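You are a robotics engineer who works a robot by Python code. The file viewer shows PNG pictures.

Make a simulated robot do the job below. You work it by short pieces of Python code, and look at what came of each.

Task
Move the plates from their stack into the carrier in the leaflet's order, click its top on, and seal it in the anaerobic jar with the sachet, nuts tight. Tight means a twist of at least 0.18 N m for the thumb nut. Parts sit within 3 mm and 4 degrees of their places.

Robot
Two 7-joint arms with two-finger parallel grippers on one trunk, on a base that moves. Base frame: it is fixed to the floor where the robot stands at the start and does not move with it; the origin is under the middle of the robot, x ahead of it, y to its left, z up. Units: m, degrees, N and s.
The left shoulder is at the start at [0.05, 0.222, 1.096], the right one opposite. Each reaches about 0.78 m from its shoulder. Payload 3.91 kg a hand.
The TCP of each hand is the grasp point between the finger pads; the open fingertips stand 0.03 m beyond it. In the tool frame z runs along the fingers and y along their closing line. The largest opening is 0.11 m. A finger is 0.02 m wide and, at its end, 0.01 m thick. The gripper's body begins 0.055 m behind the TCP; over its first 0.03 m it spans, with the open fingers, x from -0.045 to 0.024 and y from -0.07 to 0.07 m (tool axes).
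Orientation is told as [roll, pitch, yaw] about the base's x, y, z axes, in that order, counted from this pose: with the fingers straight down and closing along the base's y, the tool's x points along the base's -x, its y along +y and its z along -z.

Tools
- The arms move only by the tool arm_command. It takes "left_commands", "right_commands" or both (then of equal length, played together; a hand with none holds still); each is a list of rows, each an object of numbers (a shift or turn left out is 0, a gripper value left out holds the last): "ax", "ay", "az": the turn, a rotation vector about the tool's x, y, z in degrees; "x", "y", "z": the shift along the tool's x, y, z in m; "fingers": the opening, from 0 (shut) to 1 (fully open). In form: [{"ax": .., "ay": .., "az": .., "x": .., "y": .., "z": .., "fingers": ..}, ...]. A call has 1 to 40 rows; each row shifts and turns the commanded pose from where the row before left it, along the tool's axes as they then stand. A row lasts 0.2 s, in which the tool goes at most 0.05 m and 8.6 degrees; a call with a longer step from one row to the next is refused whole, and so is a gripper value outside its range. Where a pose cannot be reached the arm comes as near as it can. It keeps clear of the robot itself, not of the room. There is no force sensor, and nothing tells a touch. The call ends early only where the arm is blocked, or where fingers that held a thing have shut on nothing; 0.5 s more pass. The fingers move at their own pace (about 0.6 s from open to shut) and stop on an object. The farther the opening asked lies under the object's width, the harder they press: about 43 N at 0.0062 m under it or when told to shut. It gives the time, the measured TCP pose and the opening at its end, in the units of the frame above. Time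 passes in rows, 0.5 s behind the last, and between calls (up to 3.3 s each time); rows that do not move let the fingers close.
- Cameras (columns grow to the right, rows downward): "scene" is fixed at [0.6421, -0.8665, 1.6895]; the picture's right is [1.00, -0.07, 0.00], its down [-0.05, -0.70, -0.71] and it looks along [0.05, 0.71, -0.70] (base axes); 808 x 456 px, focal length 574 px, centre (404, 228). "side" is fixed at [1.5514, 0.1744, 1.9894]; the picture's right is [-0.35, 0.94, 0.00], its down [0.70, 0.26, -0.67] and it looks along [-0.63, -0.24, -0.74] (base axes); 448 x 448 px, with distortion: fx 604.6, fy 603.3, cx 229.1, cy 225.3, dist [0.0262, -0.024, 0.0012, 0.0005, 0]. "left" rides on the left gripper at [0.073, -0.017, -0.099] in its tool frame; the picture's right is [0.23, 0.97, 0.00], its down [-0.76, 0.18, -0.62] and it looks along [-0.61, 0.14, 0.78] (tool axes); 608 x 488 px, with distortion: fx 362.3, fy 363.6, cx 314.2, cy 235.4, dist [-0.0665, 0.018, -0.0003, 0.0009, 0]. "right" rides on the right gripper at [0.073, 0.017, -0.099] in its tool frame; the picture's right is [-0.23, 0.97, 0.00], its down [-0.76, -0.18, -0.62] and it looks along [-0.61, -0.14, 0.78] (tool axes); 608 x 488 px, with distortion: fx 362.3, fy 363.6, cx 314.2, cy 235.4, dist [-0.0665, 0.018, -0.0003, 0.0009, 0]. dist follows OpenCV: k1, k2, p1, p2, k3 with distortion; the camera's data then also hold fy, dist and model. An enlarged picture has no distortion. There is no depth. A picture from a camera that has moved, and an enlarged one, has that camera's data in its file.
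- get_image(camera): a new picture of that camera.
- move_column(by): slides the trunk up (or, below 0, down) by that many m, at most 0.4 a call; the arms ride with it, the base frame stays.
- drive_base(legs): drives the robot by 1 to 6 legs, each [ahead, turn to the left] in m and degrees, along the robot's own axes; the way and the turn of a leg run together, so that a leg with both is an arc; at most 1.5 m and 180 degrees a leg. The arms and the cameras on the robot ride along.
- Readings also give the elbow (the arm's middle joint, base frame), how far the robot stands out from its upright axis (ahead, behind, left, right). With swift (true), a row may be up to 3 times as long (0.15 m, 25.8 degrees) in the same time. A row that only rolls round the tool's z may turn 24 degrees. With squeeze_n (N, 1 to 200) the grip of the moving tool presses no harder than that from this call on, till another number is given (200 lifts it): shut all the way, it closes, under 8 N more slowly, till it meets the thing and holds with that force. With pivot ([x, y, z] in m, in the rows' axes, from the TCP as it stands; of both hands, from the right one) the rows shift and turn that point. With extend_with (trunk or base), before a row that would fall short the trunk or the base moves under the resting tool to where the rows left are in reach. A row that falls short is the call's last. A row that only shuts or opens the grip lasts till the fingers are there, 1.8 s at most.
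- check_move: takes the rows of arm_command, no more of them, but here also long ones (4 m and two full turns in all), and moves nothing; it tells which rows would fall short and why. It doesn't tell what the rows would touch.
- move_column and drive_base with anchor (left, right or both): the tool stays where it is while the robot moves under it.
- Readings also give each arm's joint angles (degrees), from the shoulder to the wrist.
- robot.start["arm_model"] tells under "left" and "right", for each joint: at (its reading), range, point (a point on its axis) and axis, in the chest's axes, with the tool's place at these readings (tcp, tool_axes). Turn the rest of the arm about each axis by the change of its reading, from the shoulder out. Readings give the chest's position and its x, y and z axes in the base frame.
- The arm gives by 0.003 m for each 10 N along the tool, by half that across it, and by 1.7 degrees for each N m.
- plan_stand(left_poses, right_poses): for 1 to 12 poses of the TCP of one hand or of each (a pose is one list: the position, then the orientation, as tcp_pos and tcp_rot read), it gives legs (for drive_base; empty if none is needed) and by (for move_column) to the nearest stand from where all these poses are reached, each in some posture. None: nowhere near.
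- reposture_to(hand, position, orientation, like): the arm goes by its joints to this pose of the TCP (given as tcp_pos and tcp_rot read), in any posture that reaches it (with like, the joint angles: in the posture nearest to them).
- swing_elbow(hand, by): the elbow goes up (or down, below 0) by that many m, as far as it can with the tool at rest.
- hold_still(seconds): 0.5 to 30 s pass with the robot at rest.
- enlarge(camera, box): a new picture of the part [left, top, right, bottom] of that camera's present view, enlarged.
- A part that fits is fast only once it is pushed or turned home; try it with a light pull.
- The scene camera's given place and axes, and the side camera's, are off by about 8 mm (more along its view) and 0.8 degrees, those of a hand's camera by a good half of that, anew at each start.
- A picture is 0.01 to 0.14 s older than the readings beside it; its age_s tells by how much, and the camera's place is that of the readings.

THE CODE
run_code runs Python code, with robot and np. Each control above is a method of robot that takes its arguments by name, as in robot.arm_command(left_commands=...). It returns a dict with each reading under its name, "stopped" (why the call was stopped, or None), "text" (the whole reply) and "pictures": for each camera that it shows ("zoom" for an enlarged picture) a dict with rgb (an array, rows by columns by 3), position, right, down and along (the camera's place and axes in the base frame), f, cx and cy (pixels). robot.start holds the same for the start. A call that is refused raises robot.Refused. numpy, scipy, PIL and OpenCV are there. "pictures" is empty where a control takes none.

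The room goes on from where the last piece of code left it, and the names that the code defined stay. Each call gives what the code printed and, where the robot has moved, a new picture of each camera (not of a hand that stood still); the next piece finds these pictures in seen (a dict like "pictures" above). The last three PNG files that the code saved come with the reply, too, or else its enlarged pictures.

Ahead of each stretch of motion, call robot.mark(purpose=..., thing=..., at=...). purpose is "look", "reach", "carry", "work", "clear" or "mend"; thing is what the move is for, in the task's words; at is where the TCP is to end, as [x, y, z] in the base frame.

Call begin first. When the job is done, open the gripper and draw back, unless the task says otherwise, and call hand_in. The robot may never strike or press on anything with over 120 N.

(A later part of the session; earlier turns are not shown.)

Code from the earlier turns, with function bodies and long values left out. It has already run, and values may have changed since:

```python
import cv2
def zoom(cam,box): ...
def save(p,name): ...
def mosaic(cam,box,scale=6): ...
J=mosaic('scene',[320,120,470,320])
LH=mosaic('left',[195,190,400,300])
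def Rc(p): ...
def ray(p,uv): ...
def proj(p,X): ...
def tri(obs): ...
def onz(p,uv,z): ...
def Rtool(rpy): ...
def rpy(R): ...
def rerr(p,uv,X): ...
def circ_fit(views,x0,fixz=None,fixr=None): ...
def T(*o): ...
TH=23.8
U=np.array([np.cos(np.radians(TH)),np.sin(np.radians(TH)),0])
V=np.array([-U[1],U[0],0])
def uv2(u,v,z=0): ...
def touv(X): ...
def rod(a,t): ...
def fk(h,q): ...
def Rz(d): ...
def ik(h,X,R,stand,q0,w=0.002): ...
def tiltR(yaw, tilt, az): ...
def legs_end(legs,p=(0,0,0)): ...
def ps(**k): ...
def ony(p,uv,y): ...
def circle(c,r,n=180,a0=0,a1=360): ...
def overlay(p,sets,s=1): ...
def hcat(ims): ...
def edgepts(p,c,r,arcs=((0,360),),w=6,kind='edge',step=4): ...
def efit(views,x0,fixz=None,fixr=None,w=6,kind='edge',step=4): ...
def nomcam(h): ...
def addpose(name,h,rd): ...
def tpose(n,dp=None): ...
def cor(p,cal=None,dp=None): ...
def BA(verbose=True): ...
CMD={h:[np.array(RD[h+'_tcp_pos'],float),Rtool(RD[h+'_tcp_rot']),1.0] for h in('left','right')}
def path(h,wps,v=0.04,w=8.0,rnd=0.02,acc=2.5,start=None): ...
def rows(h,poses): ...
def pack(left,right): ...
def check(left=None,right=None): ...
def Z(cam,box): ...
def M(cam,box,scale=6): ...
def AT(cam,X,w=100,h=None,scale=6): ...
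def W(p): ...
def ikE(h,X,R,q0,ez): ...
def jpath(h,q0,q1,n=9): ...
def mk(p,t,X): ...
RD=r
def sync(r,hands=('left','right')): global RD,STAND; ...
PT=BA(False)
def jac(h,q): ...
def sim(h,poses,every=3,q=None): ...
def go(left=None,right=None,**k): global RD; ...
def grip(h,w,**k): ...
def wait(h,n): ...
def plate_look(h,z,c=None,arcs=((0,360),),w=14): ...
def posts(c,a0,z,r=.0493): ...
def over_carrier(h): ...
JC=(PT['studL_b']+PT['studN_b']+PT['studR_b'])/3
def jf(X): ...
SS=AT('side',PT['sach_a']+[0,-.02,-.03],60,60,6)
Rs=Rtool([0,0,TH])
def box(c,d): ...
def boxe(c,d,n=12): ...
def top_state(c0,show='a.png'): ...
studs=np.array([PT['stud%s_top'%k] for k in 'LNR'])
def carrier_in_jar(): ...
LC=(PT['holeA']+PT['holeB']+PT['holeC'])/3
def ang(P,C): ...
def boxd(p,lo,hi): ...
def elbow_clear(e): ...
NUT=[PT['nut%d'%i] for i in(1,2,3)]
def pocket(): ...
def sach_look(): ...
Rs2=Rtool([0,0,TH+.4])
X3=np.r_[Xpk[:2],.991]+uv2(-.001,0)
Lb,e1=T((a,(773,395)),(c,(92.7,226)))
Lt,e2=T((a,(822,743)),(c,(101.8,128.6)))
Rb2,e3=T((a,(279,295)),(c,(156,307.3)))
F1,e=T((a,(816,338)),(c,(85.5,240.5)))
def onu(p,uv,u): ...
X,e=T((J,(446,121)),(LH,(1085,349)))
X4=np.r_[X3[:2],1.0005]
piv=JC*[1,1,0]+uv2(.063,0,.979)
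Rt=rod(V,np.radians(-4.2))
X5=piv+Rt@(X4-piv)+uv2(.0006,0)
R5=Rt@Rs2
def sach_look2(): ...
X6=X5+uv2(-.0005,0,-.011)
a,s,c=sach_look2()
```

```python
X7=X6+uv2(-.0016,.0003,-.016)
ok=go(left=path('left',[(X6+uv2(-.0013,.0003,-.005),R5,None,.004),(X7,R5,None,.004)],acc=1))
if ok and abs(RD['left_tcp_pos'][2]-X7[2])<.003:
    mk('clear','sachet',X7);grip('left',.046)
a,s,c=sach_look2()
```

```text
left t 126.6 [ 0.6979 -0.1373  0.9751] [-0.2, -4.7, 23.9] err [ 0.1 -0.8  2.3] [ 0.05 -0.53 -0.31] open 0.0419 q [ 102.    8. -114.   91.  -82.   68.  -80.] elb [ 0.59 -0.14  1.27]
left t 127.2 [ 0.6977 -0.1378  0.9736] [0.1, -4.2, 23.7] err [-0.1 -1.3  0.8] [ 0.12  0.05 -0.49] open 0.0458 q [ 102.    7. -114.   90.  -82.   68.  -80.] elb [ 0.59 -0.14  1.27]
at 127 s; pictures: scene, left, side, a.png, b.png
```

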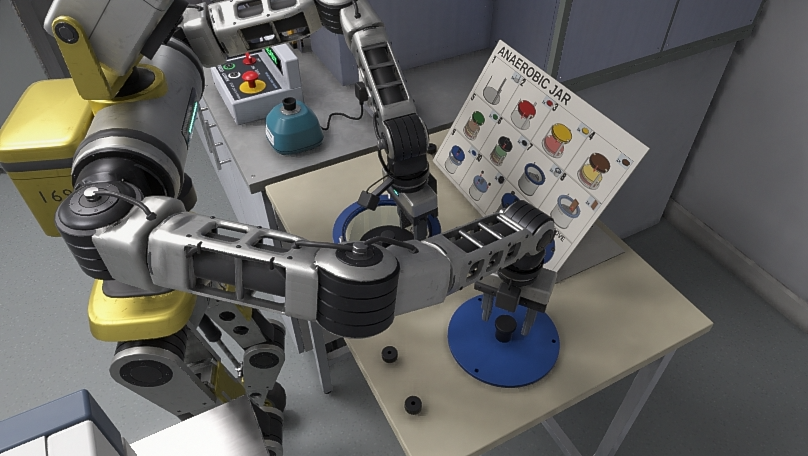

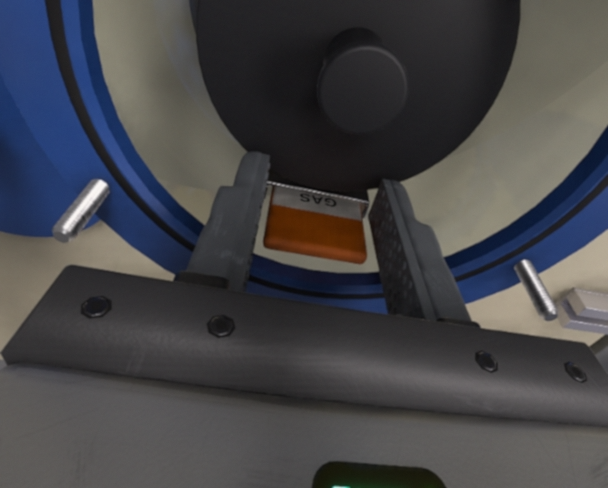

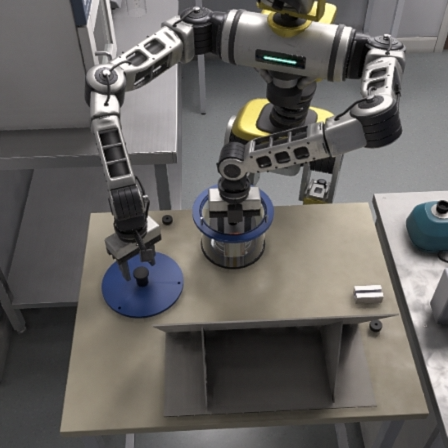

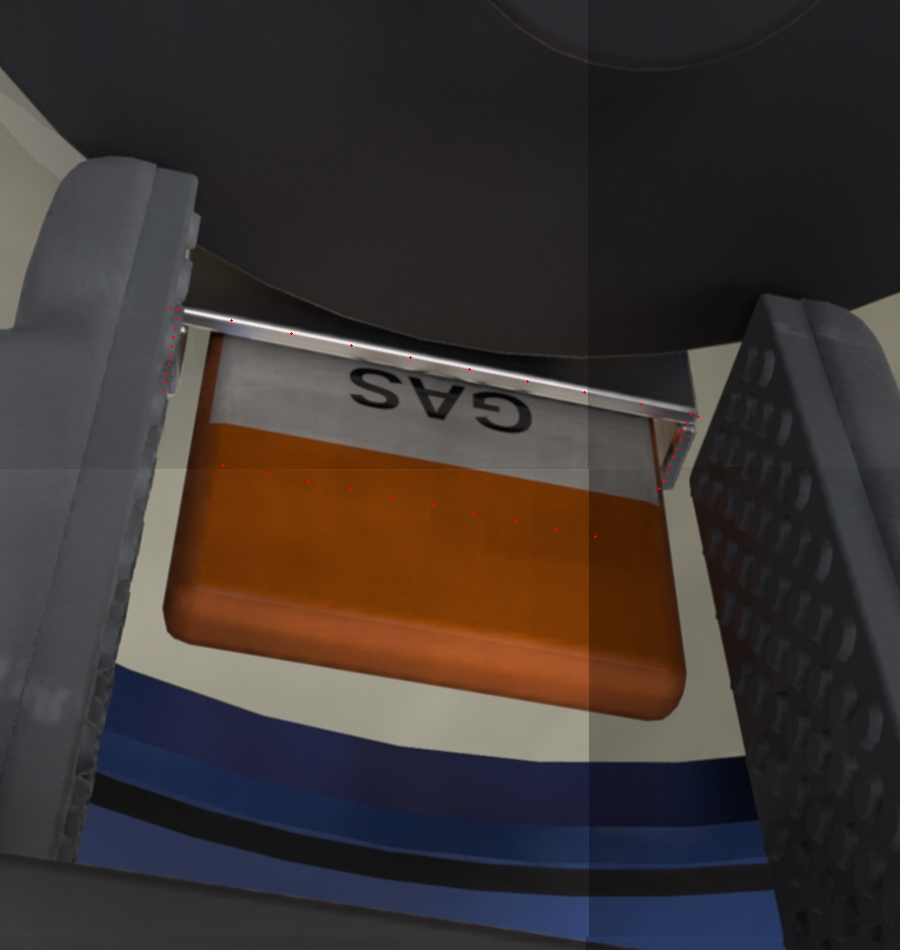

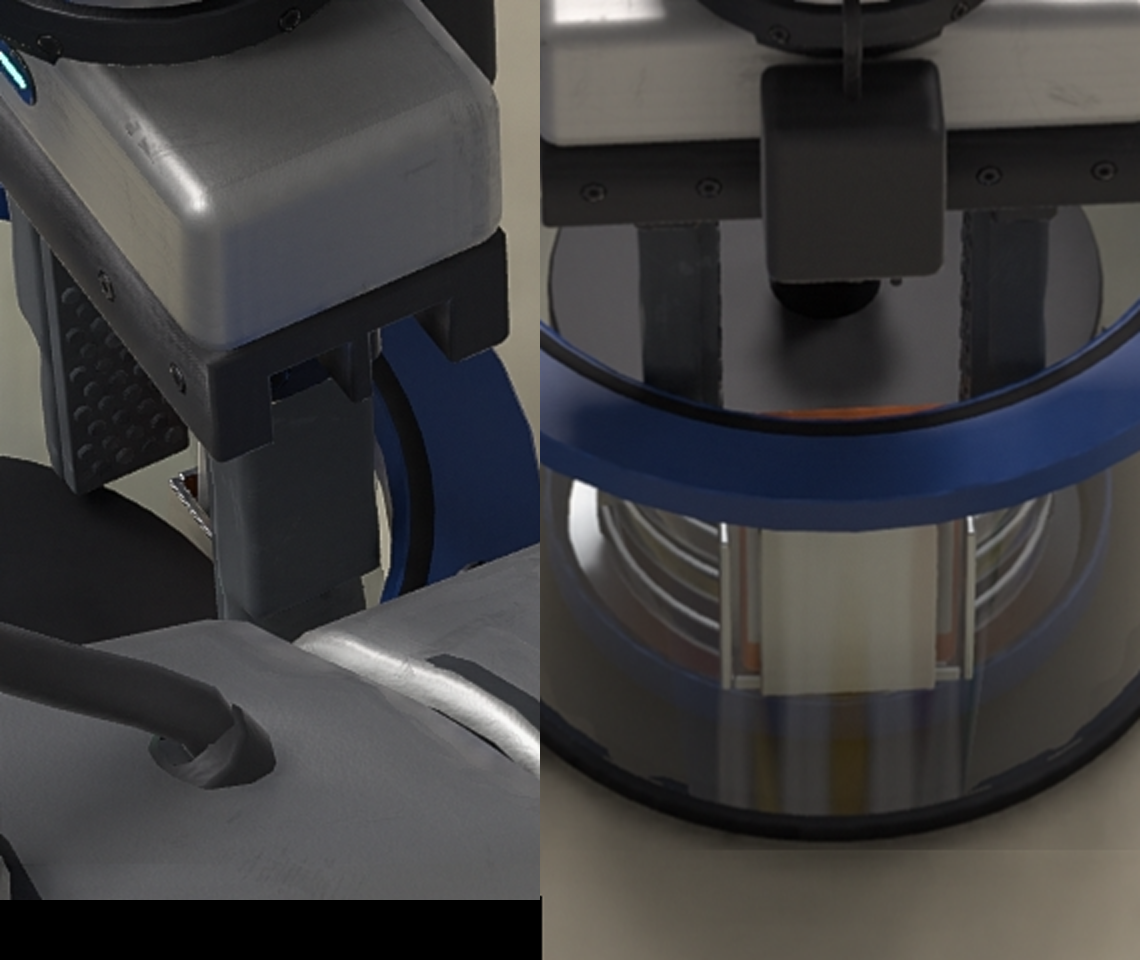

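```python
for r_ in (.0605,.0615,.0625): print([jf(onu(a,uv,JC@U+r_)) for uv in((211,423),(658,505))])
Rn3=Rtool([0,0,TH+99]);Xn3=np.r_[NUT[2][:2],NUT[2][2]-.012+.03]
PL=path('left',[(X7+uv2(-.006,0,.008),R5,None,.008),(X7+uv2(-.012,0,.085),Rs,None,.03),(uv2(.68,-.22,1.06),Rtool([0,0,TH+55]),.04),(Xn3+uv2(-.02,.012,.09),Rn3,.04),(Xn3+[0,0,.02],Rn3,.04,.02)])
sim('left',PL,6)
mk('reach','thumb nut',Xn3)
go(left=PL)
def nut_look(h,c,w=14):
    a=AT(h,c,101,81,6);az=rpy(CMD[h][1])[2]
    f=efit([(a,[(az-75,az+75)])],[*c,.013],fixr=.013,fixz=c[2],w=w,step=3)
    g=efit([(a,[(0,360)])],[*f[0][:3],.0032],fixz=c[2],w=6,step=10)
    print('nut rim',f,'hole',g,'off',np.round((g[0][:3]-c)*1000,1));return g[0][:3],overlay(a,[circle(c,.013,40),circle(g[0][:3],g[0][3],20),circle(g[0][:3],.013,40)])
n3,im=nut_look('left',NUT[2])
s=AT('side',JC,110,130,6);c=AT('scene',NUT[2]+[0,0,.06],100,130,6)
save(hcat([im,c['rgb']]),'a.png');save(overlay(s,[studs,circle(np.r_[JC[:2],.940],.0543,60)],1.3),'b.png')
```

```text
[array([ 60.5, -18.8, 951.3]), array([ 60.5,  19.9, 950.6])]
[array([ 61.5, -18.8, 950. ]), array([ 61.5,  20.3, 949.3])]
[array([ 62.5, -18.8, 948.8]), array([ 62.5,  20.8, 948. ])]
0 [ 0.582 -0.406  0.974] [ 102.    7. -114.   90.  -82.   68.  -80.] elbow [ 0.587 -0.138  1.268] wrist [ 0.568 -0.406  1.164]
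6 [ 0.599 -0.359  1.058] [ 110.   19. -109.   95.  -71.   76.  -74.] elbow [ 0.588 -0.077  1.31 ] wrist [ 0.599 -0.359  1.248]
12 [ 0.692 -0.205  1.05 ] [ 115.   43. -119.   98.  -74.   76.  -51.] elbow [0.571 0.049 1.302] wrist [ 0.692 -0.205  1.24 ]
18 [ 0.776 -0.104  0.966] [ 105.   49. -126.   79.  -75.   68.  -36.] elbow [0.572 0.072 1.258] wrist [ 0.776 -0.104  1.156]
22 [ 0.791 -0.113  0.915] [  97.   44. -125.   71.  -74.   63.  -39.] elbow [0.585 0.047 1.231] wrist [ 0.791 -0.113  1.105]
left t 132.2 [0.7703 0.2144 0.9151] [-0.2, 0.3, 122.4] err [ 1.4 -1.7 -0.1] [-0.14 -0.33 -0.4 ] open 0.0399 q [  94.   45. -121.   71.  -77.   65.  -38.] elb [0.58 0.05 1.22]
nut rim (array([0.7698, 0.2166, 0.8772, 0.013 ]), 0.02, 51) hole (array([0.7694, 0.2167, 0.8772, 0.0034]), 0.02, 31) off [0.6 0.7 0. ]
at 132 s; pictures: scene, left, side, a.png, b.png
```

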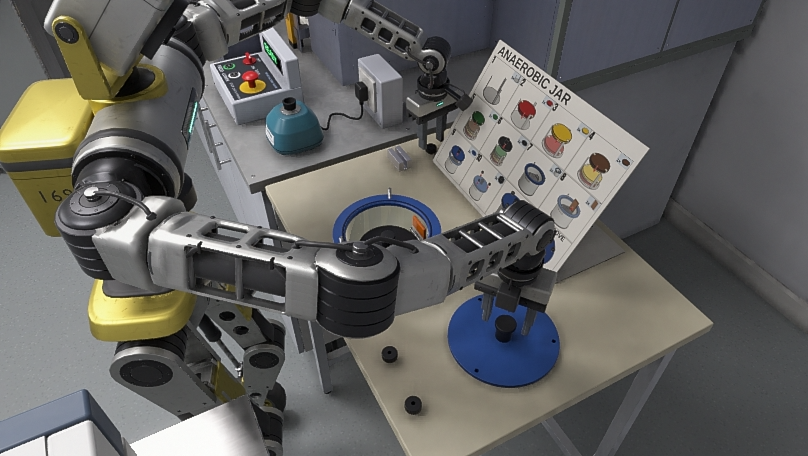

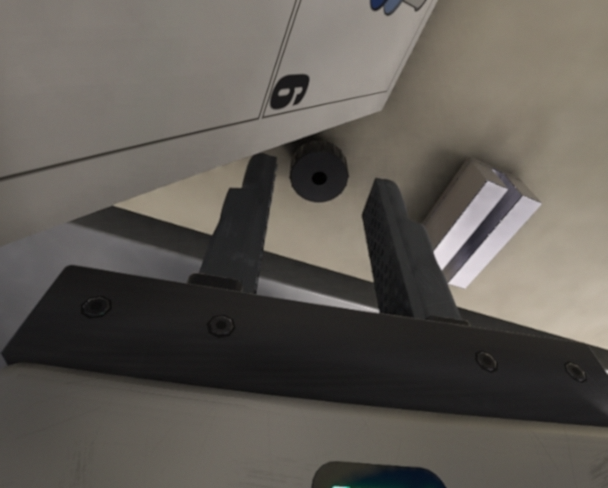

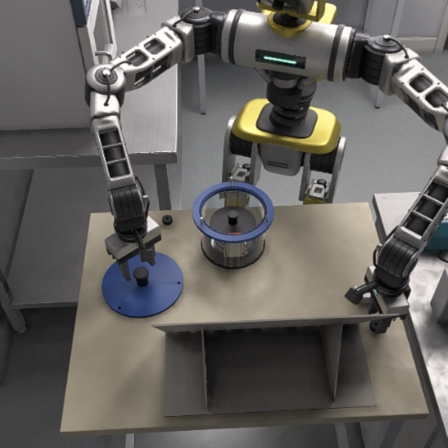

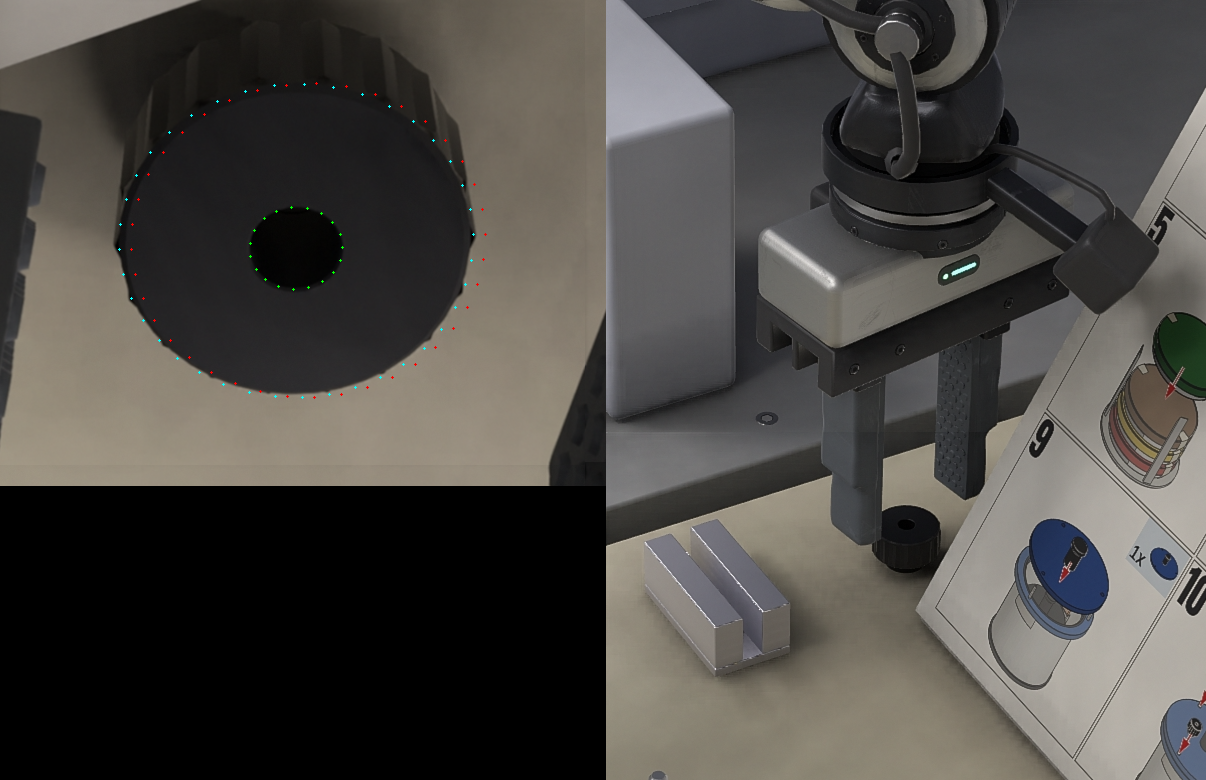

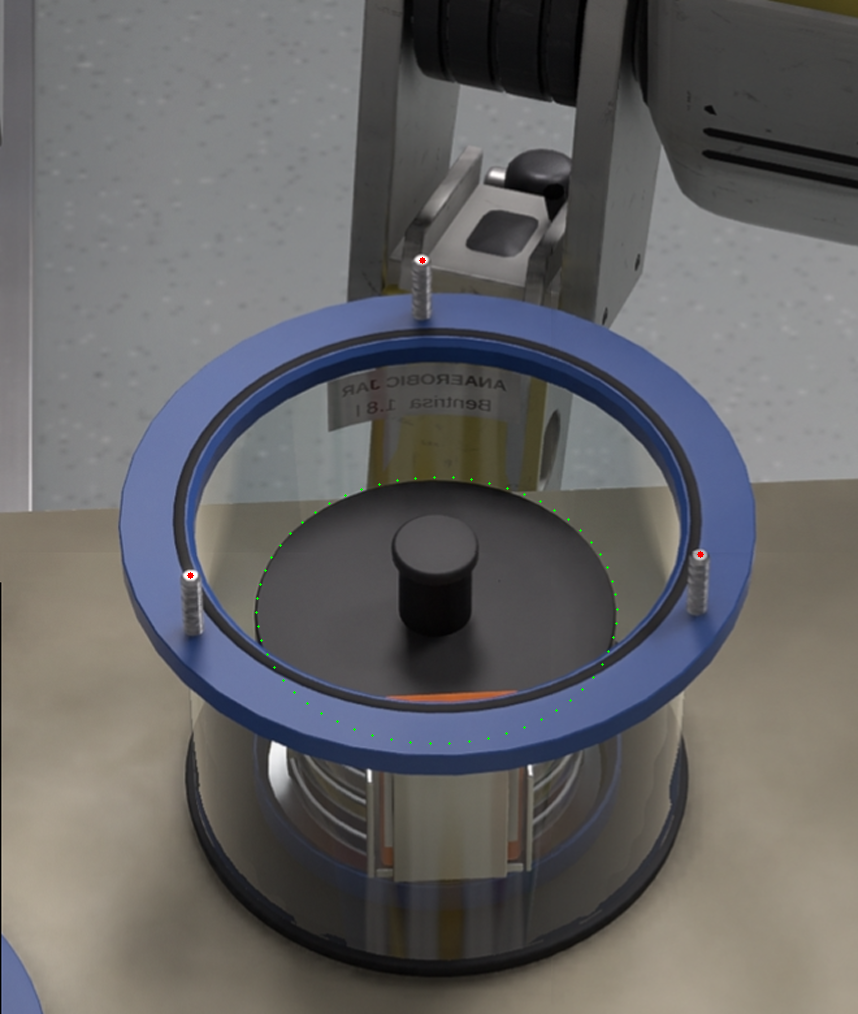

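```python
s=AT('side',JC+uv2(.064,0,-.06),40,50,6);c=AT('scene',JC+uv2(.064,0,-.02),40,50,6)
j=touv(JC*[1,1,0]);E=boxe(j+[.064,0,.8975+.036],[.0025,.021,.036]);fl=np.array([uv2(*(j+[.0675,v,z])) for v in(-.02,.02) for z in(.8948,.8975)])
save(hcat([overlay(c,[E],3),overlay(s,[E,fl],3)]),'a.png')
def lid_look(z,c=None,rot=0,w=14):
    c=np.r_[(CMD['right'][0] if c is None else c)[:2],z];H=[];ims=[]
    for k in 'ABC':
        h0=c+Rz(rot)@((PT['hole'+k]-LC)*[1,1,0]);a=AT('right',h0,60,60,6)
        g=a['rgb'].astype(float);m=((g[...,2]-g[...,0])<.55*np.median(g[...,2]-g[...,0])).astype(np.uint8)
        nl,lab,st,cen=cv2.connectedComponentsWithStats(m);p0=proj(cor(a),h0)[0]
        k_=min([i for i in range(1,nl) if st[i,4]>200],key=lambda i:np.linalg.norm(cen[i]-p0));h1=onz(cor(a),cen[k_],z)
        f=efit([(a,[(0,360)])],[*h1,.0036],fixz=z,w=8,step=10);H.append(f[0][:3]);ims.append(overlay(a,[circle(f[0][:3],f[0][3],24)]));rr=f[0][3]
    H=np.array(H);cc=H.mean(0);rad=np.linalg.norm((H-cc)[:,:2],axis=1)
    an=np.mean([(ang(H[i],cc)-ang(PT['hole'+k],LC)+180)%360-180 for i,k in enumerate('ABC')])
    print('lid centre',cc,'radii',np.round(rad*1000,2),'turn',round(an,2),'hole r',round(rr*1000,2));return cc,an,H,hcat(ims)
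print([round(np.linalg.norm(PT['hole'+k]-LC)*1000,2) for k in 'ABC'])
lc,an,H,im=lid_look(LC[2],LC);save(im,'b.png');print(LC,CMD['right'][0])
```

```text
[np.float64(84.09), np.float64(84.08), np.float64(84.17)]
lid centre [ 0.8386 -0.3089  0.8673] radii [84.01 83.89 83.9 ] turn -0.04 hole r 3.72
[ 0.8387 -0.3099  0.8673] [ 0.8372 -0.3133  0.9371]
at 132 s; pictures: a.png, b.png
```

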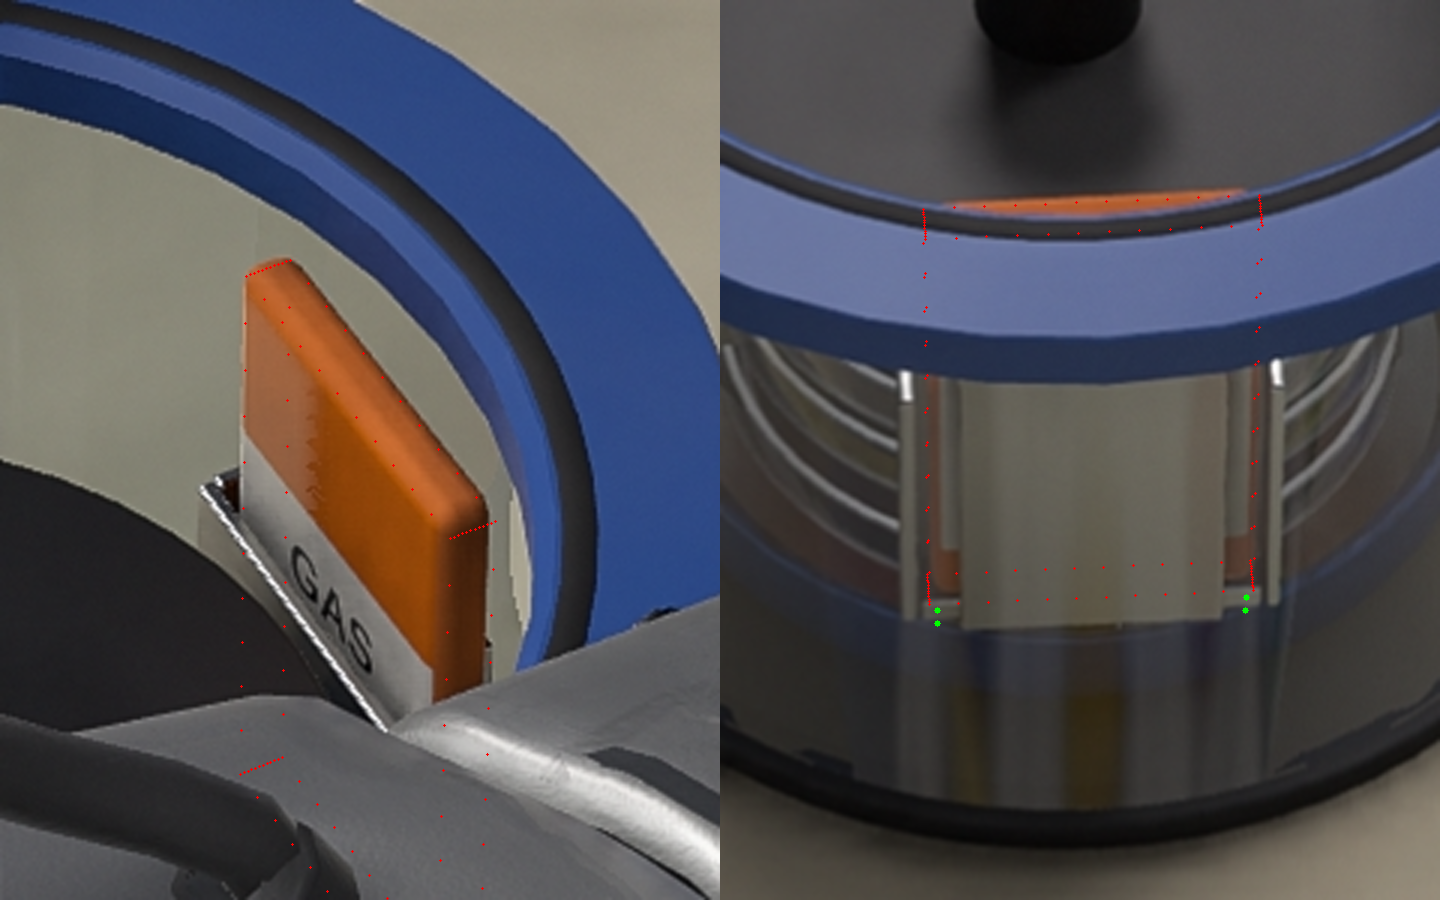

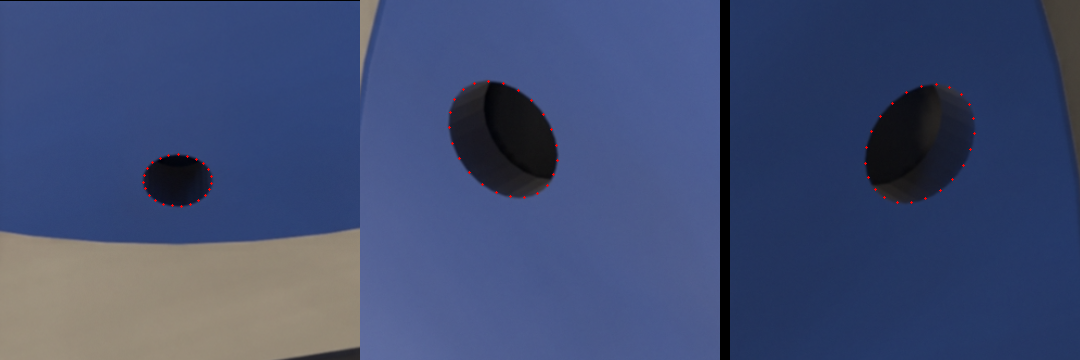

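```python
Xn3=np.r_[n3[:2],Xn3[2]]
mk('reach','thumb nut',Xn3)
ok=go(left=path('left',[(Xn3,Rn3,.036,.01)],acc=1.5)) and grip('left',0,squeeze_n=16)
Xl=np.r_[lc[:2],LC[2]+.035];Rl=CMD['right'][1]
mk('reach','jar lid',Xl)
ok=ok and go(right=path('right',[(Xl+[0,0,.02],Rl,.05,.012),(Xl,Rl,.046,.012)],acc=1.5)) and grip('right',0,squeeze_n=200)
lc,an,H,im=lid_look(LC[2],LC)
nh,im2=nut_look('left',np.r_[Xn3[:2],NUT[2][2]]);save(hcat([im,im2]),'a.png')
```

```text
left t 133.3 [0.7697 0.2166 0.8954] [-0.2, 0.3, 122.4] err [ 0.3 -0.1  0.2] [-0.14 -0.33 -0.4 ] open 0.0365 q [  92.   44. -121.   69.  -77.   63.  -39.] elb [0.59 0.05 1.21]
left t 134.8 [0.7698 0.2166 0.8954] [-0.2, 0.3, 122.4] err [ 0.4 -0.1  0.2] [-0.14 -0.33 -0.4 ] open 0.024 q [  92.   44. -121.   69.  -77.   63.  -39.] elb [0.59 0.05 1.21]
right t 136.2 [ 0.8388 -0.308   0.9025] [0.0, -0.1, -118.9] err [0.2 0.9 0.2] [ 0. -0. -0.] open 0.0466 q [  86.   24. -109.   60.  -82.   70.  -23.] elb [ 0.38 -0.67  1.19]
right t 137.6 [ 0.8382 -0.3097  0.9033] [0.0, -0.1, -118.9] err [-0.4 -0.8  1. ] [ 0. -0. -0.] open 0.0347 q [  86.   25. -109.   60.  -82.   70.  -23.] elb [ 0.37 -0.67  1.19]
lid centre [ 0.8372 -0.3111  0.8673] radii [89.9  85.91 85.26] turn 0.22 hole r 3.74
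nut rim (array([0.7701, 0.2163, 0.8772, 0.013 ]), 0.02, 50) hole (array([0.7698, 0.2164, 0.8772, 0.0034]), 0.03, 29) off [ 0.4 -0.3  0. ]
at 138 s; pictures: scene, right, left, side, a.png
```

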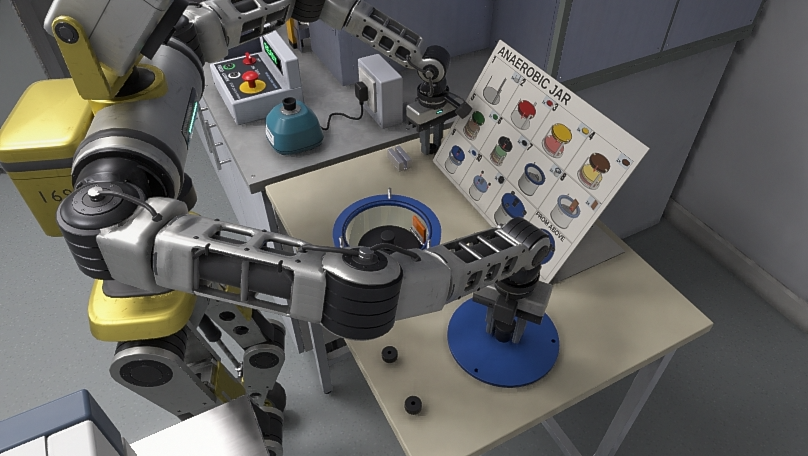

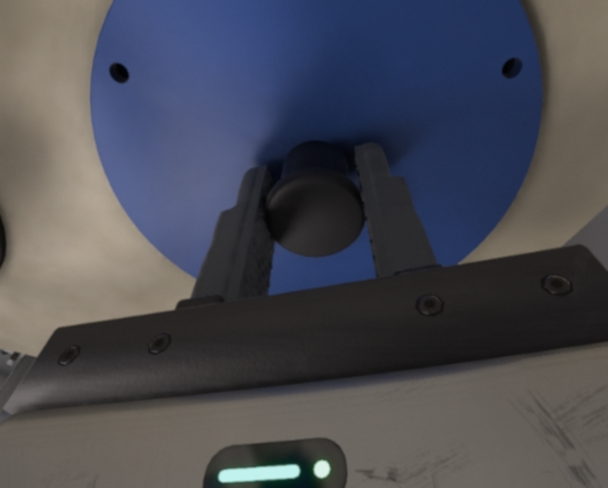

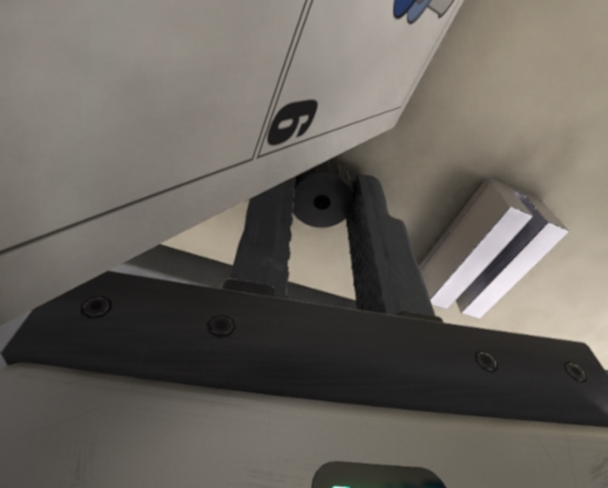

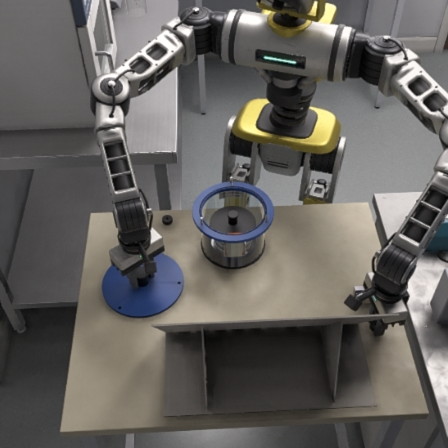

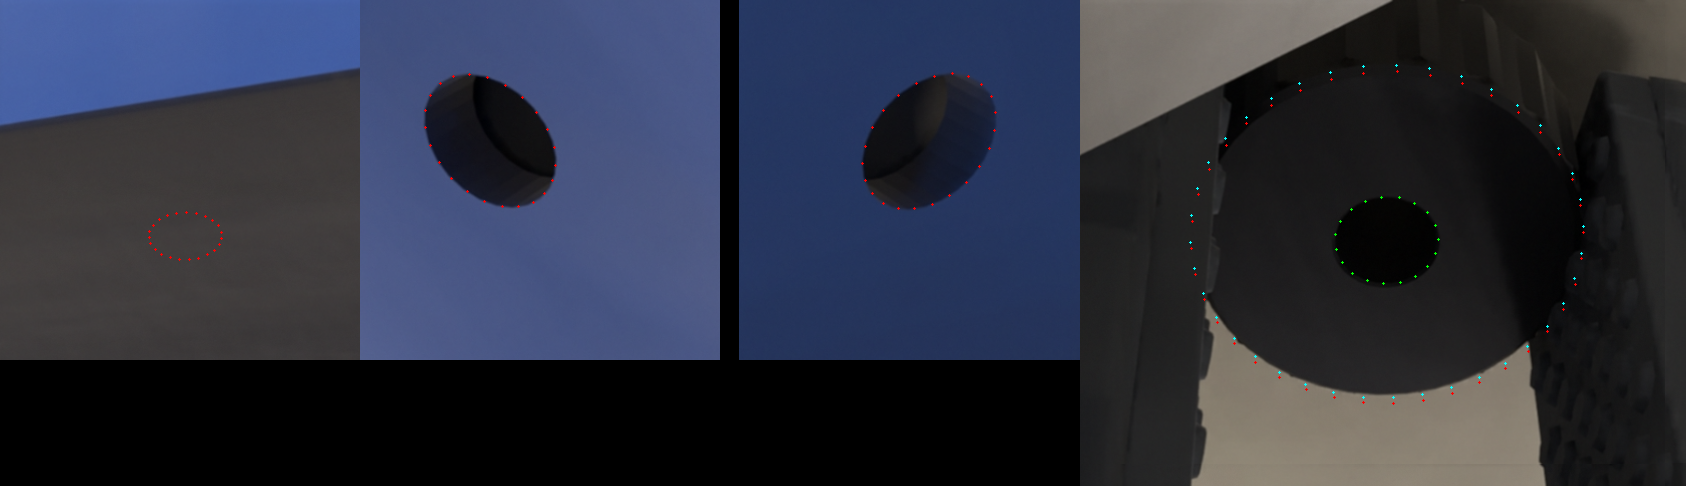

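```python
HB_t,HC_t=[Rl.T@(H[i]-Xl) for i in(1,2)];print(H[1]-PT['holeB'],H[2]-PT['holeC'],np.linalg.norm(H[1]-H[2]))
NOFF_L=Rn3.T@(nh-Xn3);print(NOFF_L)
sL,sR,sN=PT['studL_top'],PT['studR_top'],PT['studN_top']
dl=ang(sL,sR)-ang(H[1],H[2]);Rlj=Rz(dl)@Rl
Xlj=(sL+sR)/2-Rlj@(HB_t+HC_t)/2;Xlj[2]=1.0525;print(dl,jf(Xlj))
PR=path('right',[(Xl+[0,0,.02],Rl,None,.015),(Xl+uv2(-.008,.012,.165),Rz(-10)@Rl,None,.035),(Xlj+[0,0,.022],Rlj,None,.035),(Xlj,Rlj,None,.01)],acc=3)
WAIT_L=uv2(.53,-.195,1.13);Rw=Rtool([0,0,TH+245])
PL=path('left',[(Xn3+[0,0,.02],Rn3,None,.015),(Xn3+uv2(-.03,.01,.09),Rn3),(uv2(.65,-.14,1.08),Rtool([0,0,TH+172])),(WAIT_L,Rw)])
sim('left',PL,8);sim('right',PR,8)
mk('carry','jar lid',Xlj-[0,0,.027])
go(left=PL,right=PR)
def lid_views():
    X,R=CMD['right'][:2];hb,hc=X+R@HB_t,X+R@HC_t;cz=np.r_[X[:2],hb[2]]
    s=AT('side',cz,120,110,6);l=AT('left',cz+uv2(0,.04),330,200,4)
    save(overlay(s,[np.array([hb,hc]),studs,circle(cz,.0938,90)],1.5),'a.png');save(overlay(l,[np.array([hb,hc]),studs,circle(cz,.0938,90),circle(JC,.0938,90)]),'b.png');return s,l
s,l=lid_views()
```

```text
[0.0002 0.0012 0.    ] [ 0.      0.0011 -0.0001] 0.14567049242005442
[ 0.0004 -0.0001  0.018 ]
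-24.93022657515553 [  -0.3    0.2 1052.5]
0 [ 0.791 -0.112  0.898] [  92.   44. -121.   69.  -77.   63.  -39.] elbow [0.586 0.047 1.214] wrist [ 0.791 -0.112  1.088]
8 [ 0.711 -0.119  1.028] [ 114.   56. -122.   99.  -78.   77.   10.] elbow [0.546 0.109 1.28 ] wrist [ 0.711 -0.119  1.218]
16 [ 0.615 -0.156  1.095] [ 128.   56. -121.  119.  -71.   82.   89.] elbow [0.526 0.116 1.319] wrist [ 0.615 -0.156  1.285]
24 [ 0.53  -0.195  1.13 ] [ 139.   48. -120.  130.  -60.   78.  156.] elbow [0.516 0.089 1.37 ] wrist [ 0.53  -0.195  1.32 ]
0 [ 0.643 -0.621  0.905] [  86.   24. -109.   60.  -82.   70.  -23.] elbow [ 0.374 -0.668  1.19 ] wrist [ 0.643 -0.621  1.095]
8 [ 0.609 -0.559  1.069] [ 105.   29. -105.   82.  -76.   85.    6.] elbow [ 0.35  -0.684  1.281] wrist [ 0.61  -0.559  1.259]
16 [ 0.532 -0.407  1.054] [ 108.   20. -105.  105.  -75.   78.   49.] elbow [ 0.379 -0.645  1.3  ] wrist [ 0.533 -0.407  1.244]
17 [ 0.532 -0.407  1.052] [ 108.   20. -105.  105.  -76.   78.   49.] elbow [ 0.379 -0.645  1.299] wrist [ 0.533 -0.407  1.242]
left t 143.6 [0.5638 0.0345 1.1297] [0.1, 0.2, -91.2] err [ 0.2 -1.  -0.3] [ 0.2 -0.1 -0. ] open 0.024 q [ 140.   47. -122.  130.  -60.   77.  156.] elb [0.51 0.09 1.38]
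right t 143.6 [ 0.6502 -0.1565  1.053 ] [0.0, 0.0, -143.7] err [-0.9  0.7  0.5] [ 0.06 -0.08  0.13] open 0.0347 q [ 108.   20. -105.  106.  -76.   78.   49.] elb [ 0.38 -0.65  1.3 ]
at 144 s; pictures: scene, right, left, side, a.png, b.png
```

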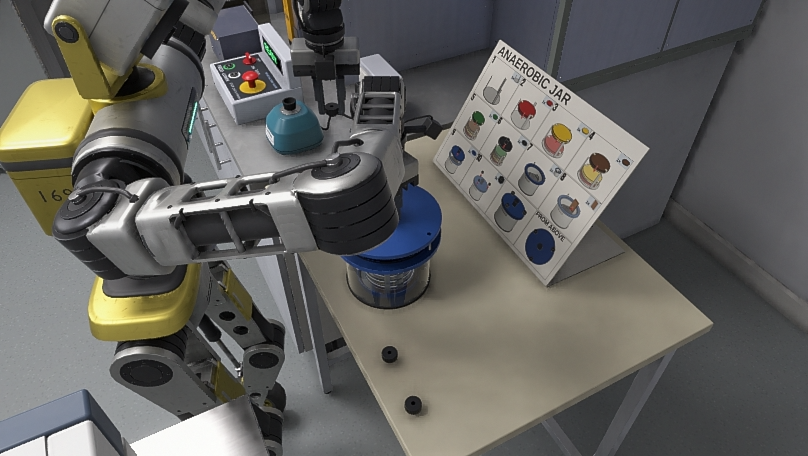

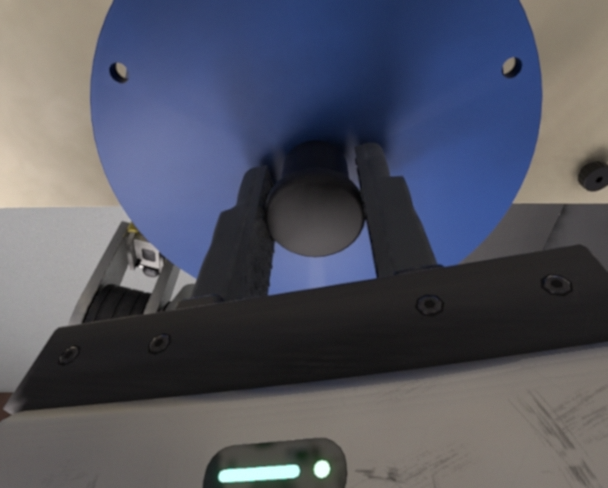

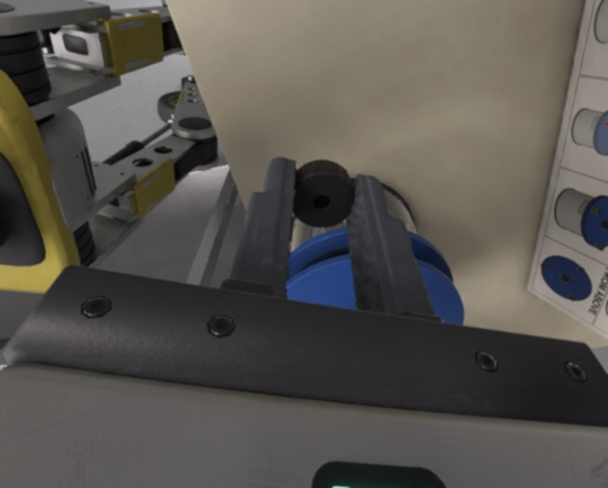

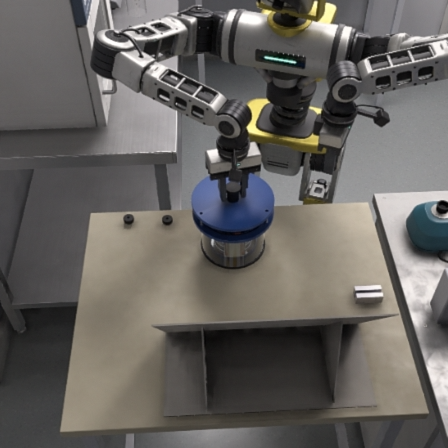

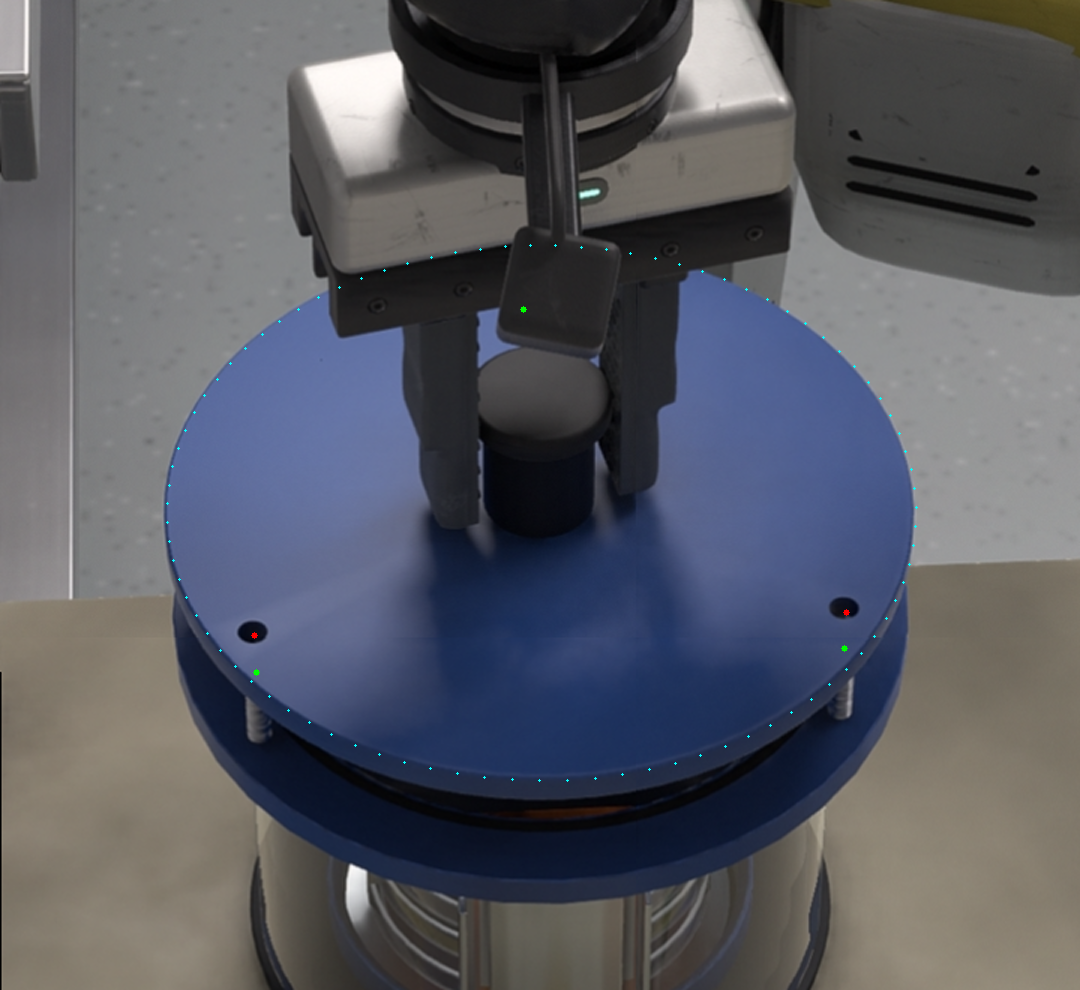

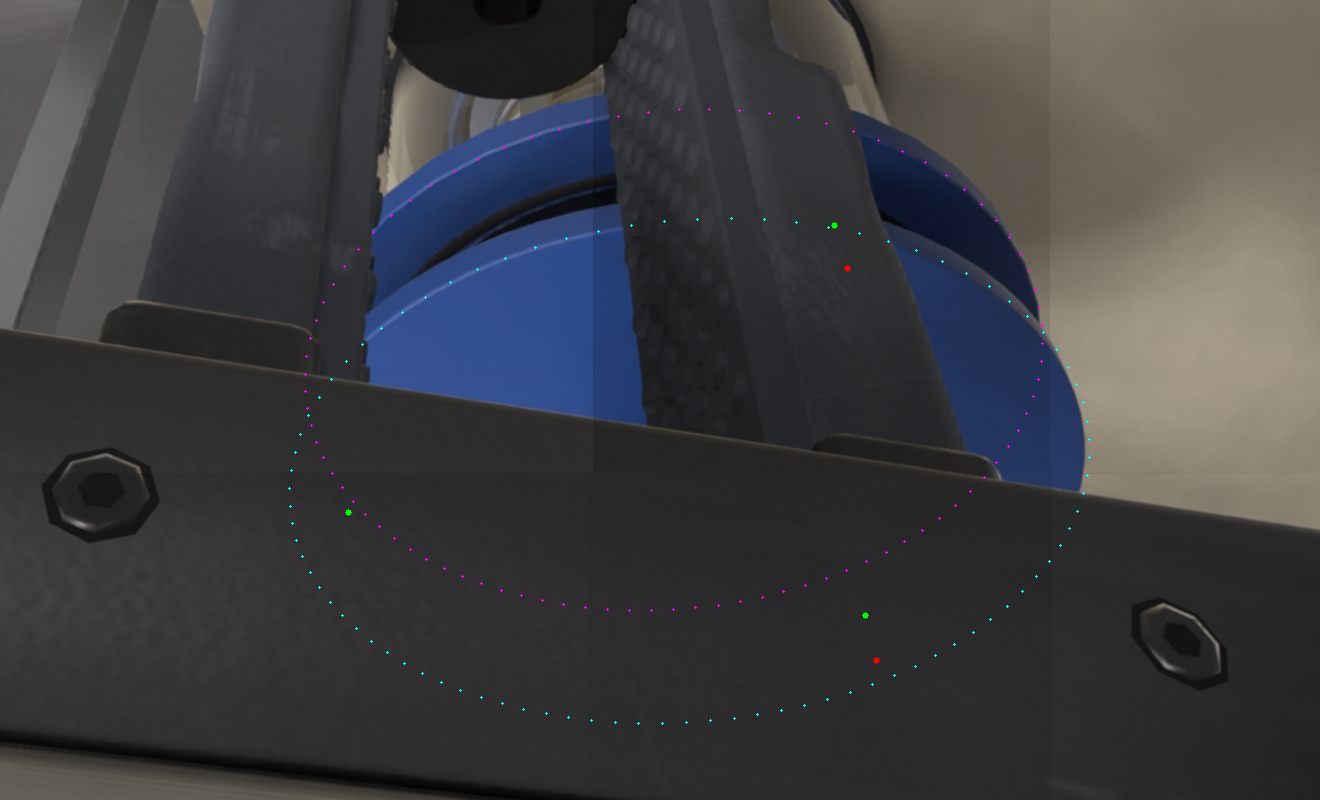

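```python
def hole_px(cam,h0):
    a=AT(cam,h0,24,24,6);f=efit([(a,[(0,360)])],[*h0,.0037],fixz=h0[2],fixr=.0037,w=6,step=10)
    return a,proj(cor(a),f[0][:3])[0],overlay(a,[circle(f[0][:3],.0037,16)],3)
def lid_err():
    X,R=CMD['right'][:2];hb,hc=X+R@HB_t,X+R@HC_t
    a1,p1,i1=hole_px('side',hc);a2,p2,i2=hole_px('scene',hc);a3,p3,i3=hole_px('side',hb)
    Xc,e=T((a1,p1),(a2,p2));Xb=onz(cor(a3),p3,Xc[2])
    print('hole R - stud',np.round(touv(Xc-sR)*1000,2),e,'hole L - stud',np.round(touv(Xb-sL)*1000,2),'z',Xc[2]);save(hcat([i1,i2,i3]),'c.png');return Xc,Xb
Xc,Xb=lid_err()
```

```text
hole R - stud [-0.91 -0.16 13.88] [0.2, 0.2] hole L - stud [-0.85 -0.73 13.79] z 1.0179347807962202
at 144 s; pictures: c.png
```

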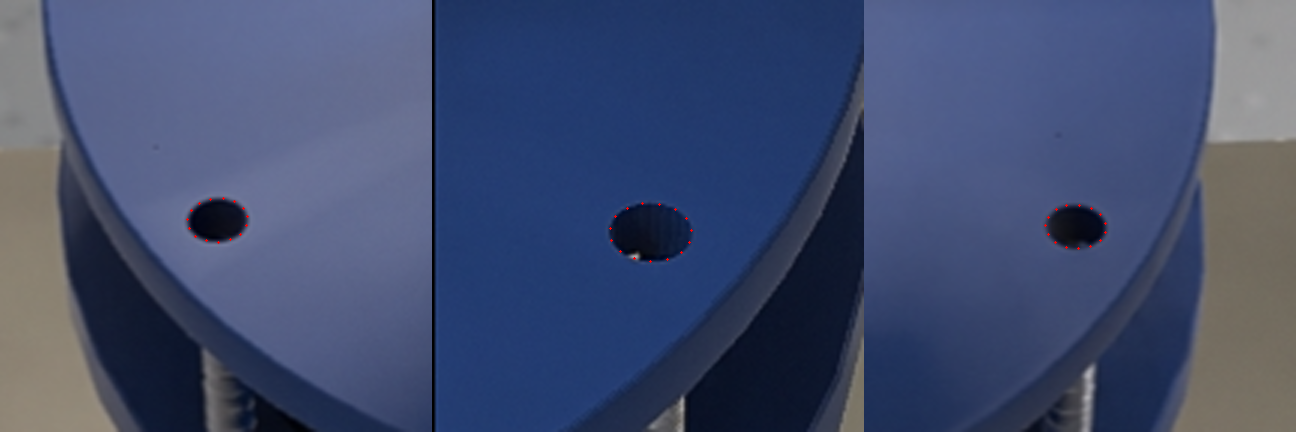

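```python
X=Xlj+uv2(.0008,.0004,-.005)
go(right=path('right',[(X,Rlj,None,.003)],acc=1))
Xc,Xb=lid_err()
```

```text
right t 144.7 [ 0.652  -0.1565  1.0488] [0.1, 0.1, -143.8] err [0.3 0.  1.3] [ 0.04 -0.22  0.03] open 0.0347 q [ 107.   20. -105.  105.  -76.   77.   49.] elb [ 0.38 -0.64  1.29]
hole R - stud [0.2  0.64 8.68] [0.2, 0.2] hole L - stud [0.26 0.08 8.59] z 1.0127306164019843
at 145 s; pictures: scene, right, side, c.png
```

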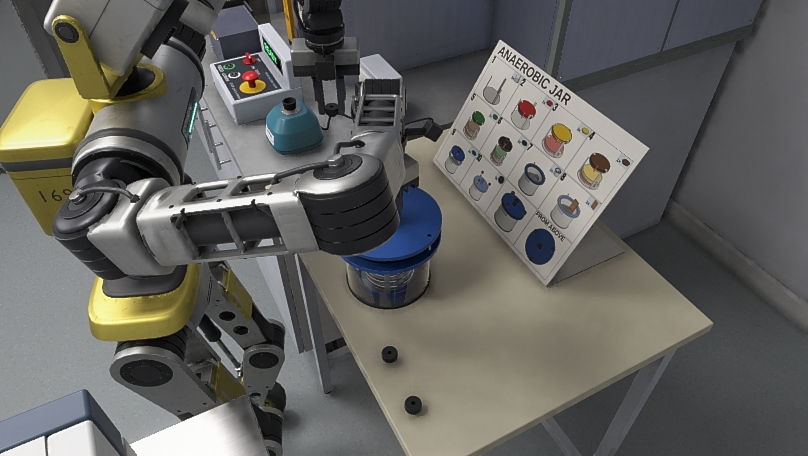

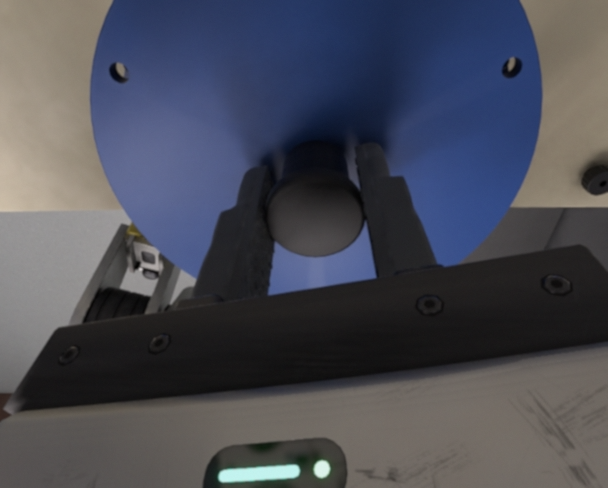

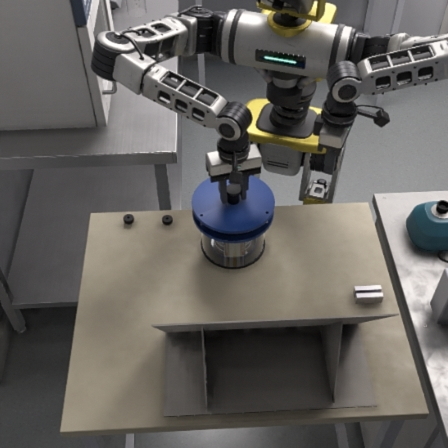

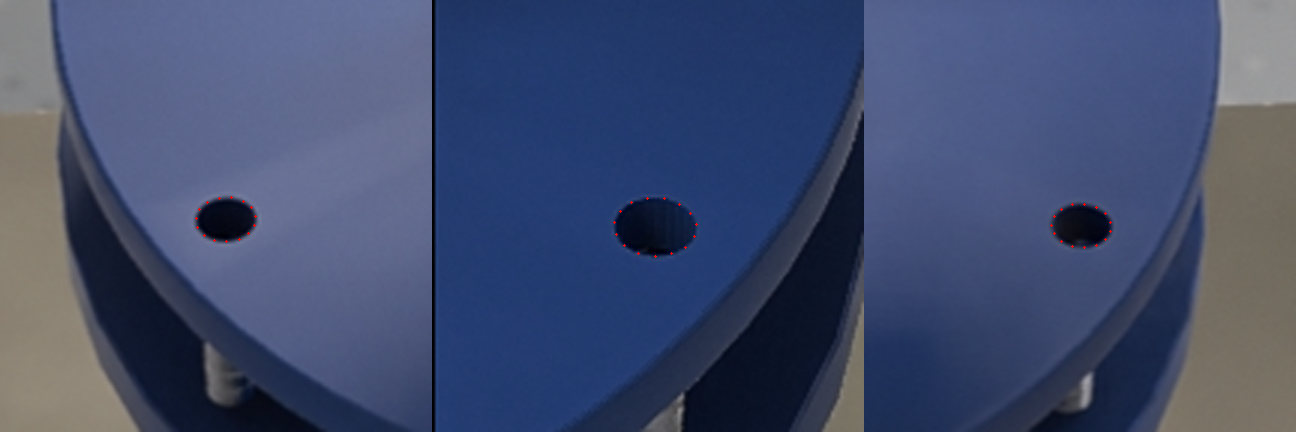

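```python
X=X+uv2(-.0002,-.0003,0)
go(right=path('right',[(X-[0,0,.008],Rlj,None,.003)],acc=1))
if abs(RD['right_tcp_pos'][2]-CMD['right'][0][2])<.0025:
    Xc,Xb=lid_err()
    if abs(Xc[2]-1.0047)<.0012:
        go(right=path('right',[(np.r_[X[:2],1.0235],Rlj,None,.004)],acc=1))
s=AT('side',JC,120,110,6);c=AT('scene',JC,130,110,6);save(hcat([overlay(s,[studs],1.2),overlay(c,[studs],1.2)]),'a.png')
```

```text
right t 146.0 [ 0.653  -0.1579  1.0425] [0.1, 0.1, -143.8] err [ 1.4 -1.   3. ] [ 0.04 -0.22  0.03] open 0.0347 q [ 107.   20. -106.  105.  -77.   77.   49.] elb [ 0.38 -0.64  1.29]
at 146 s; pictures: scene, right, side, a.png
```

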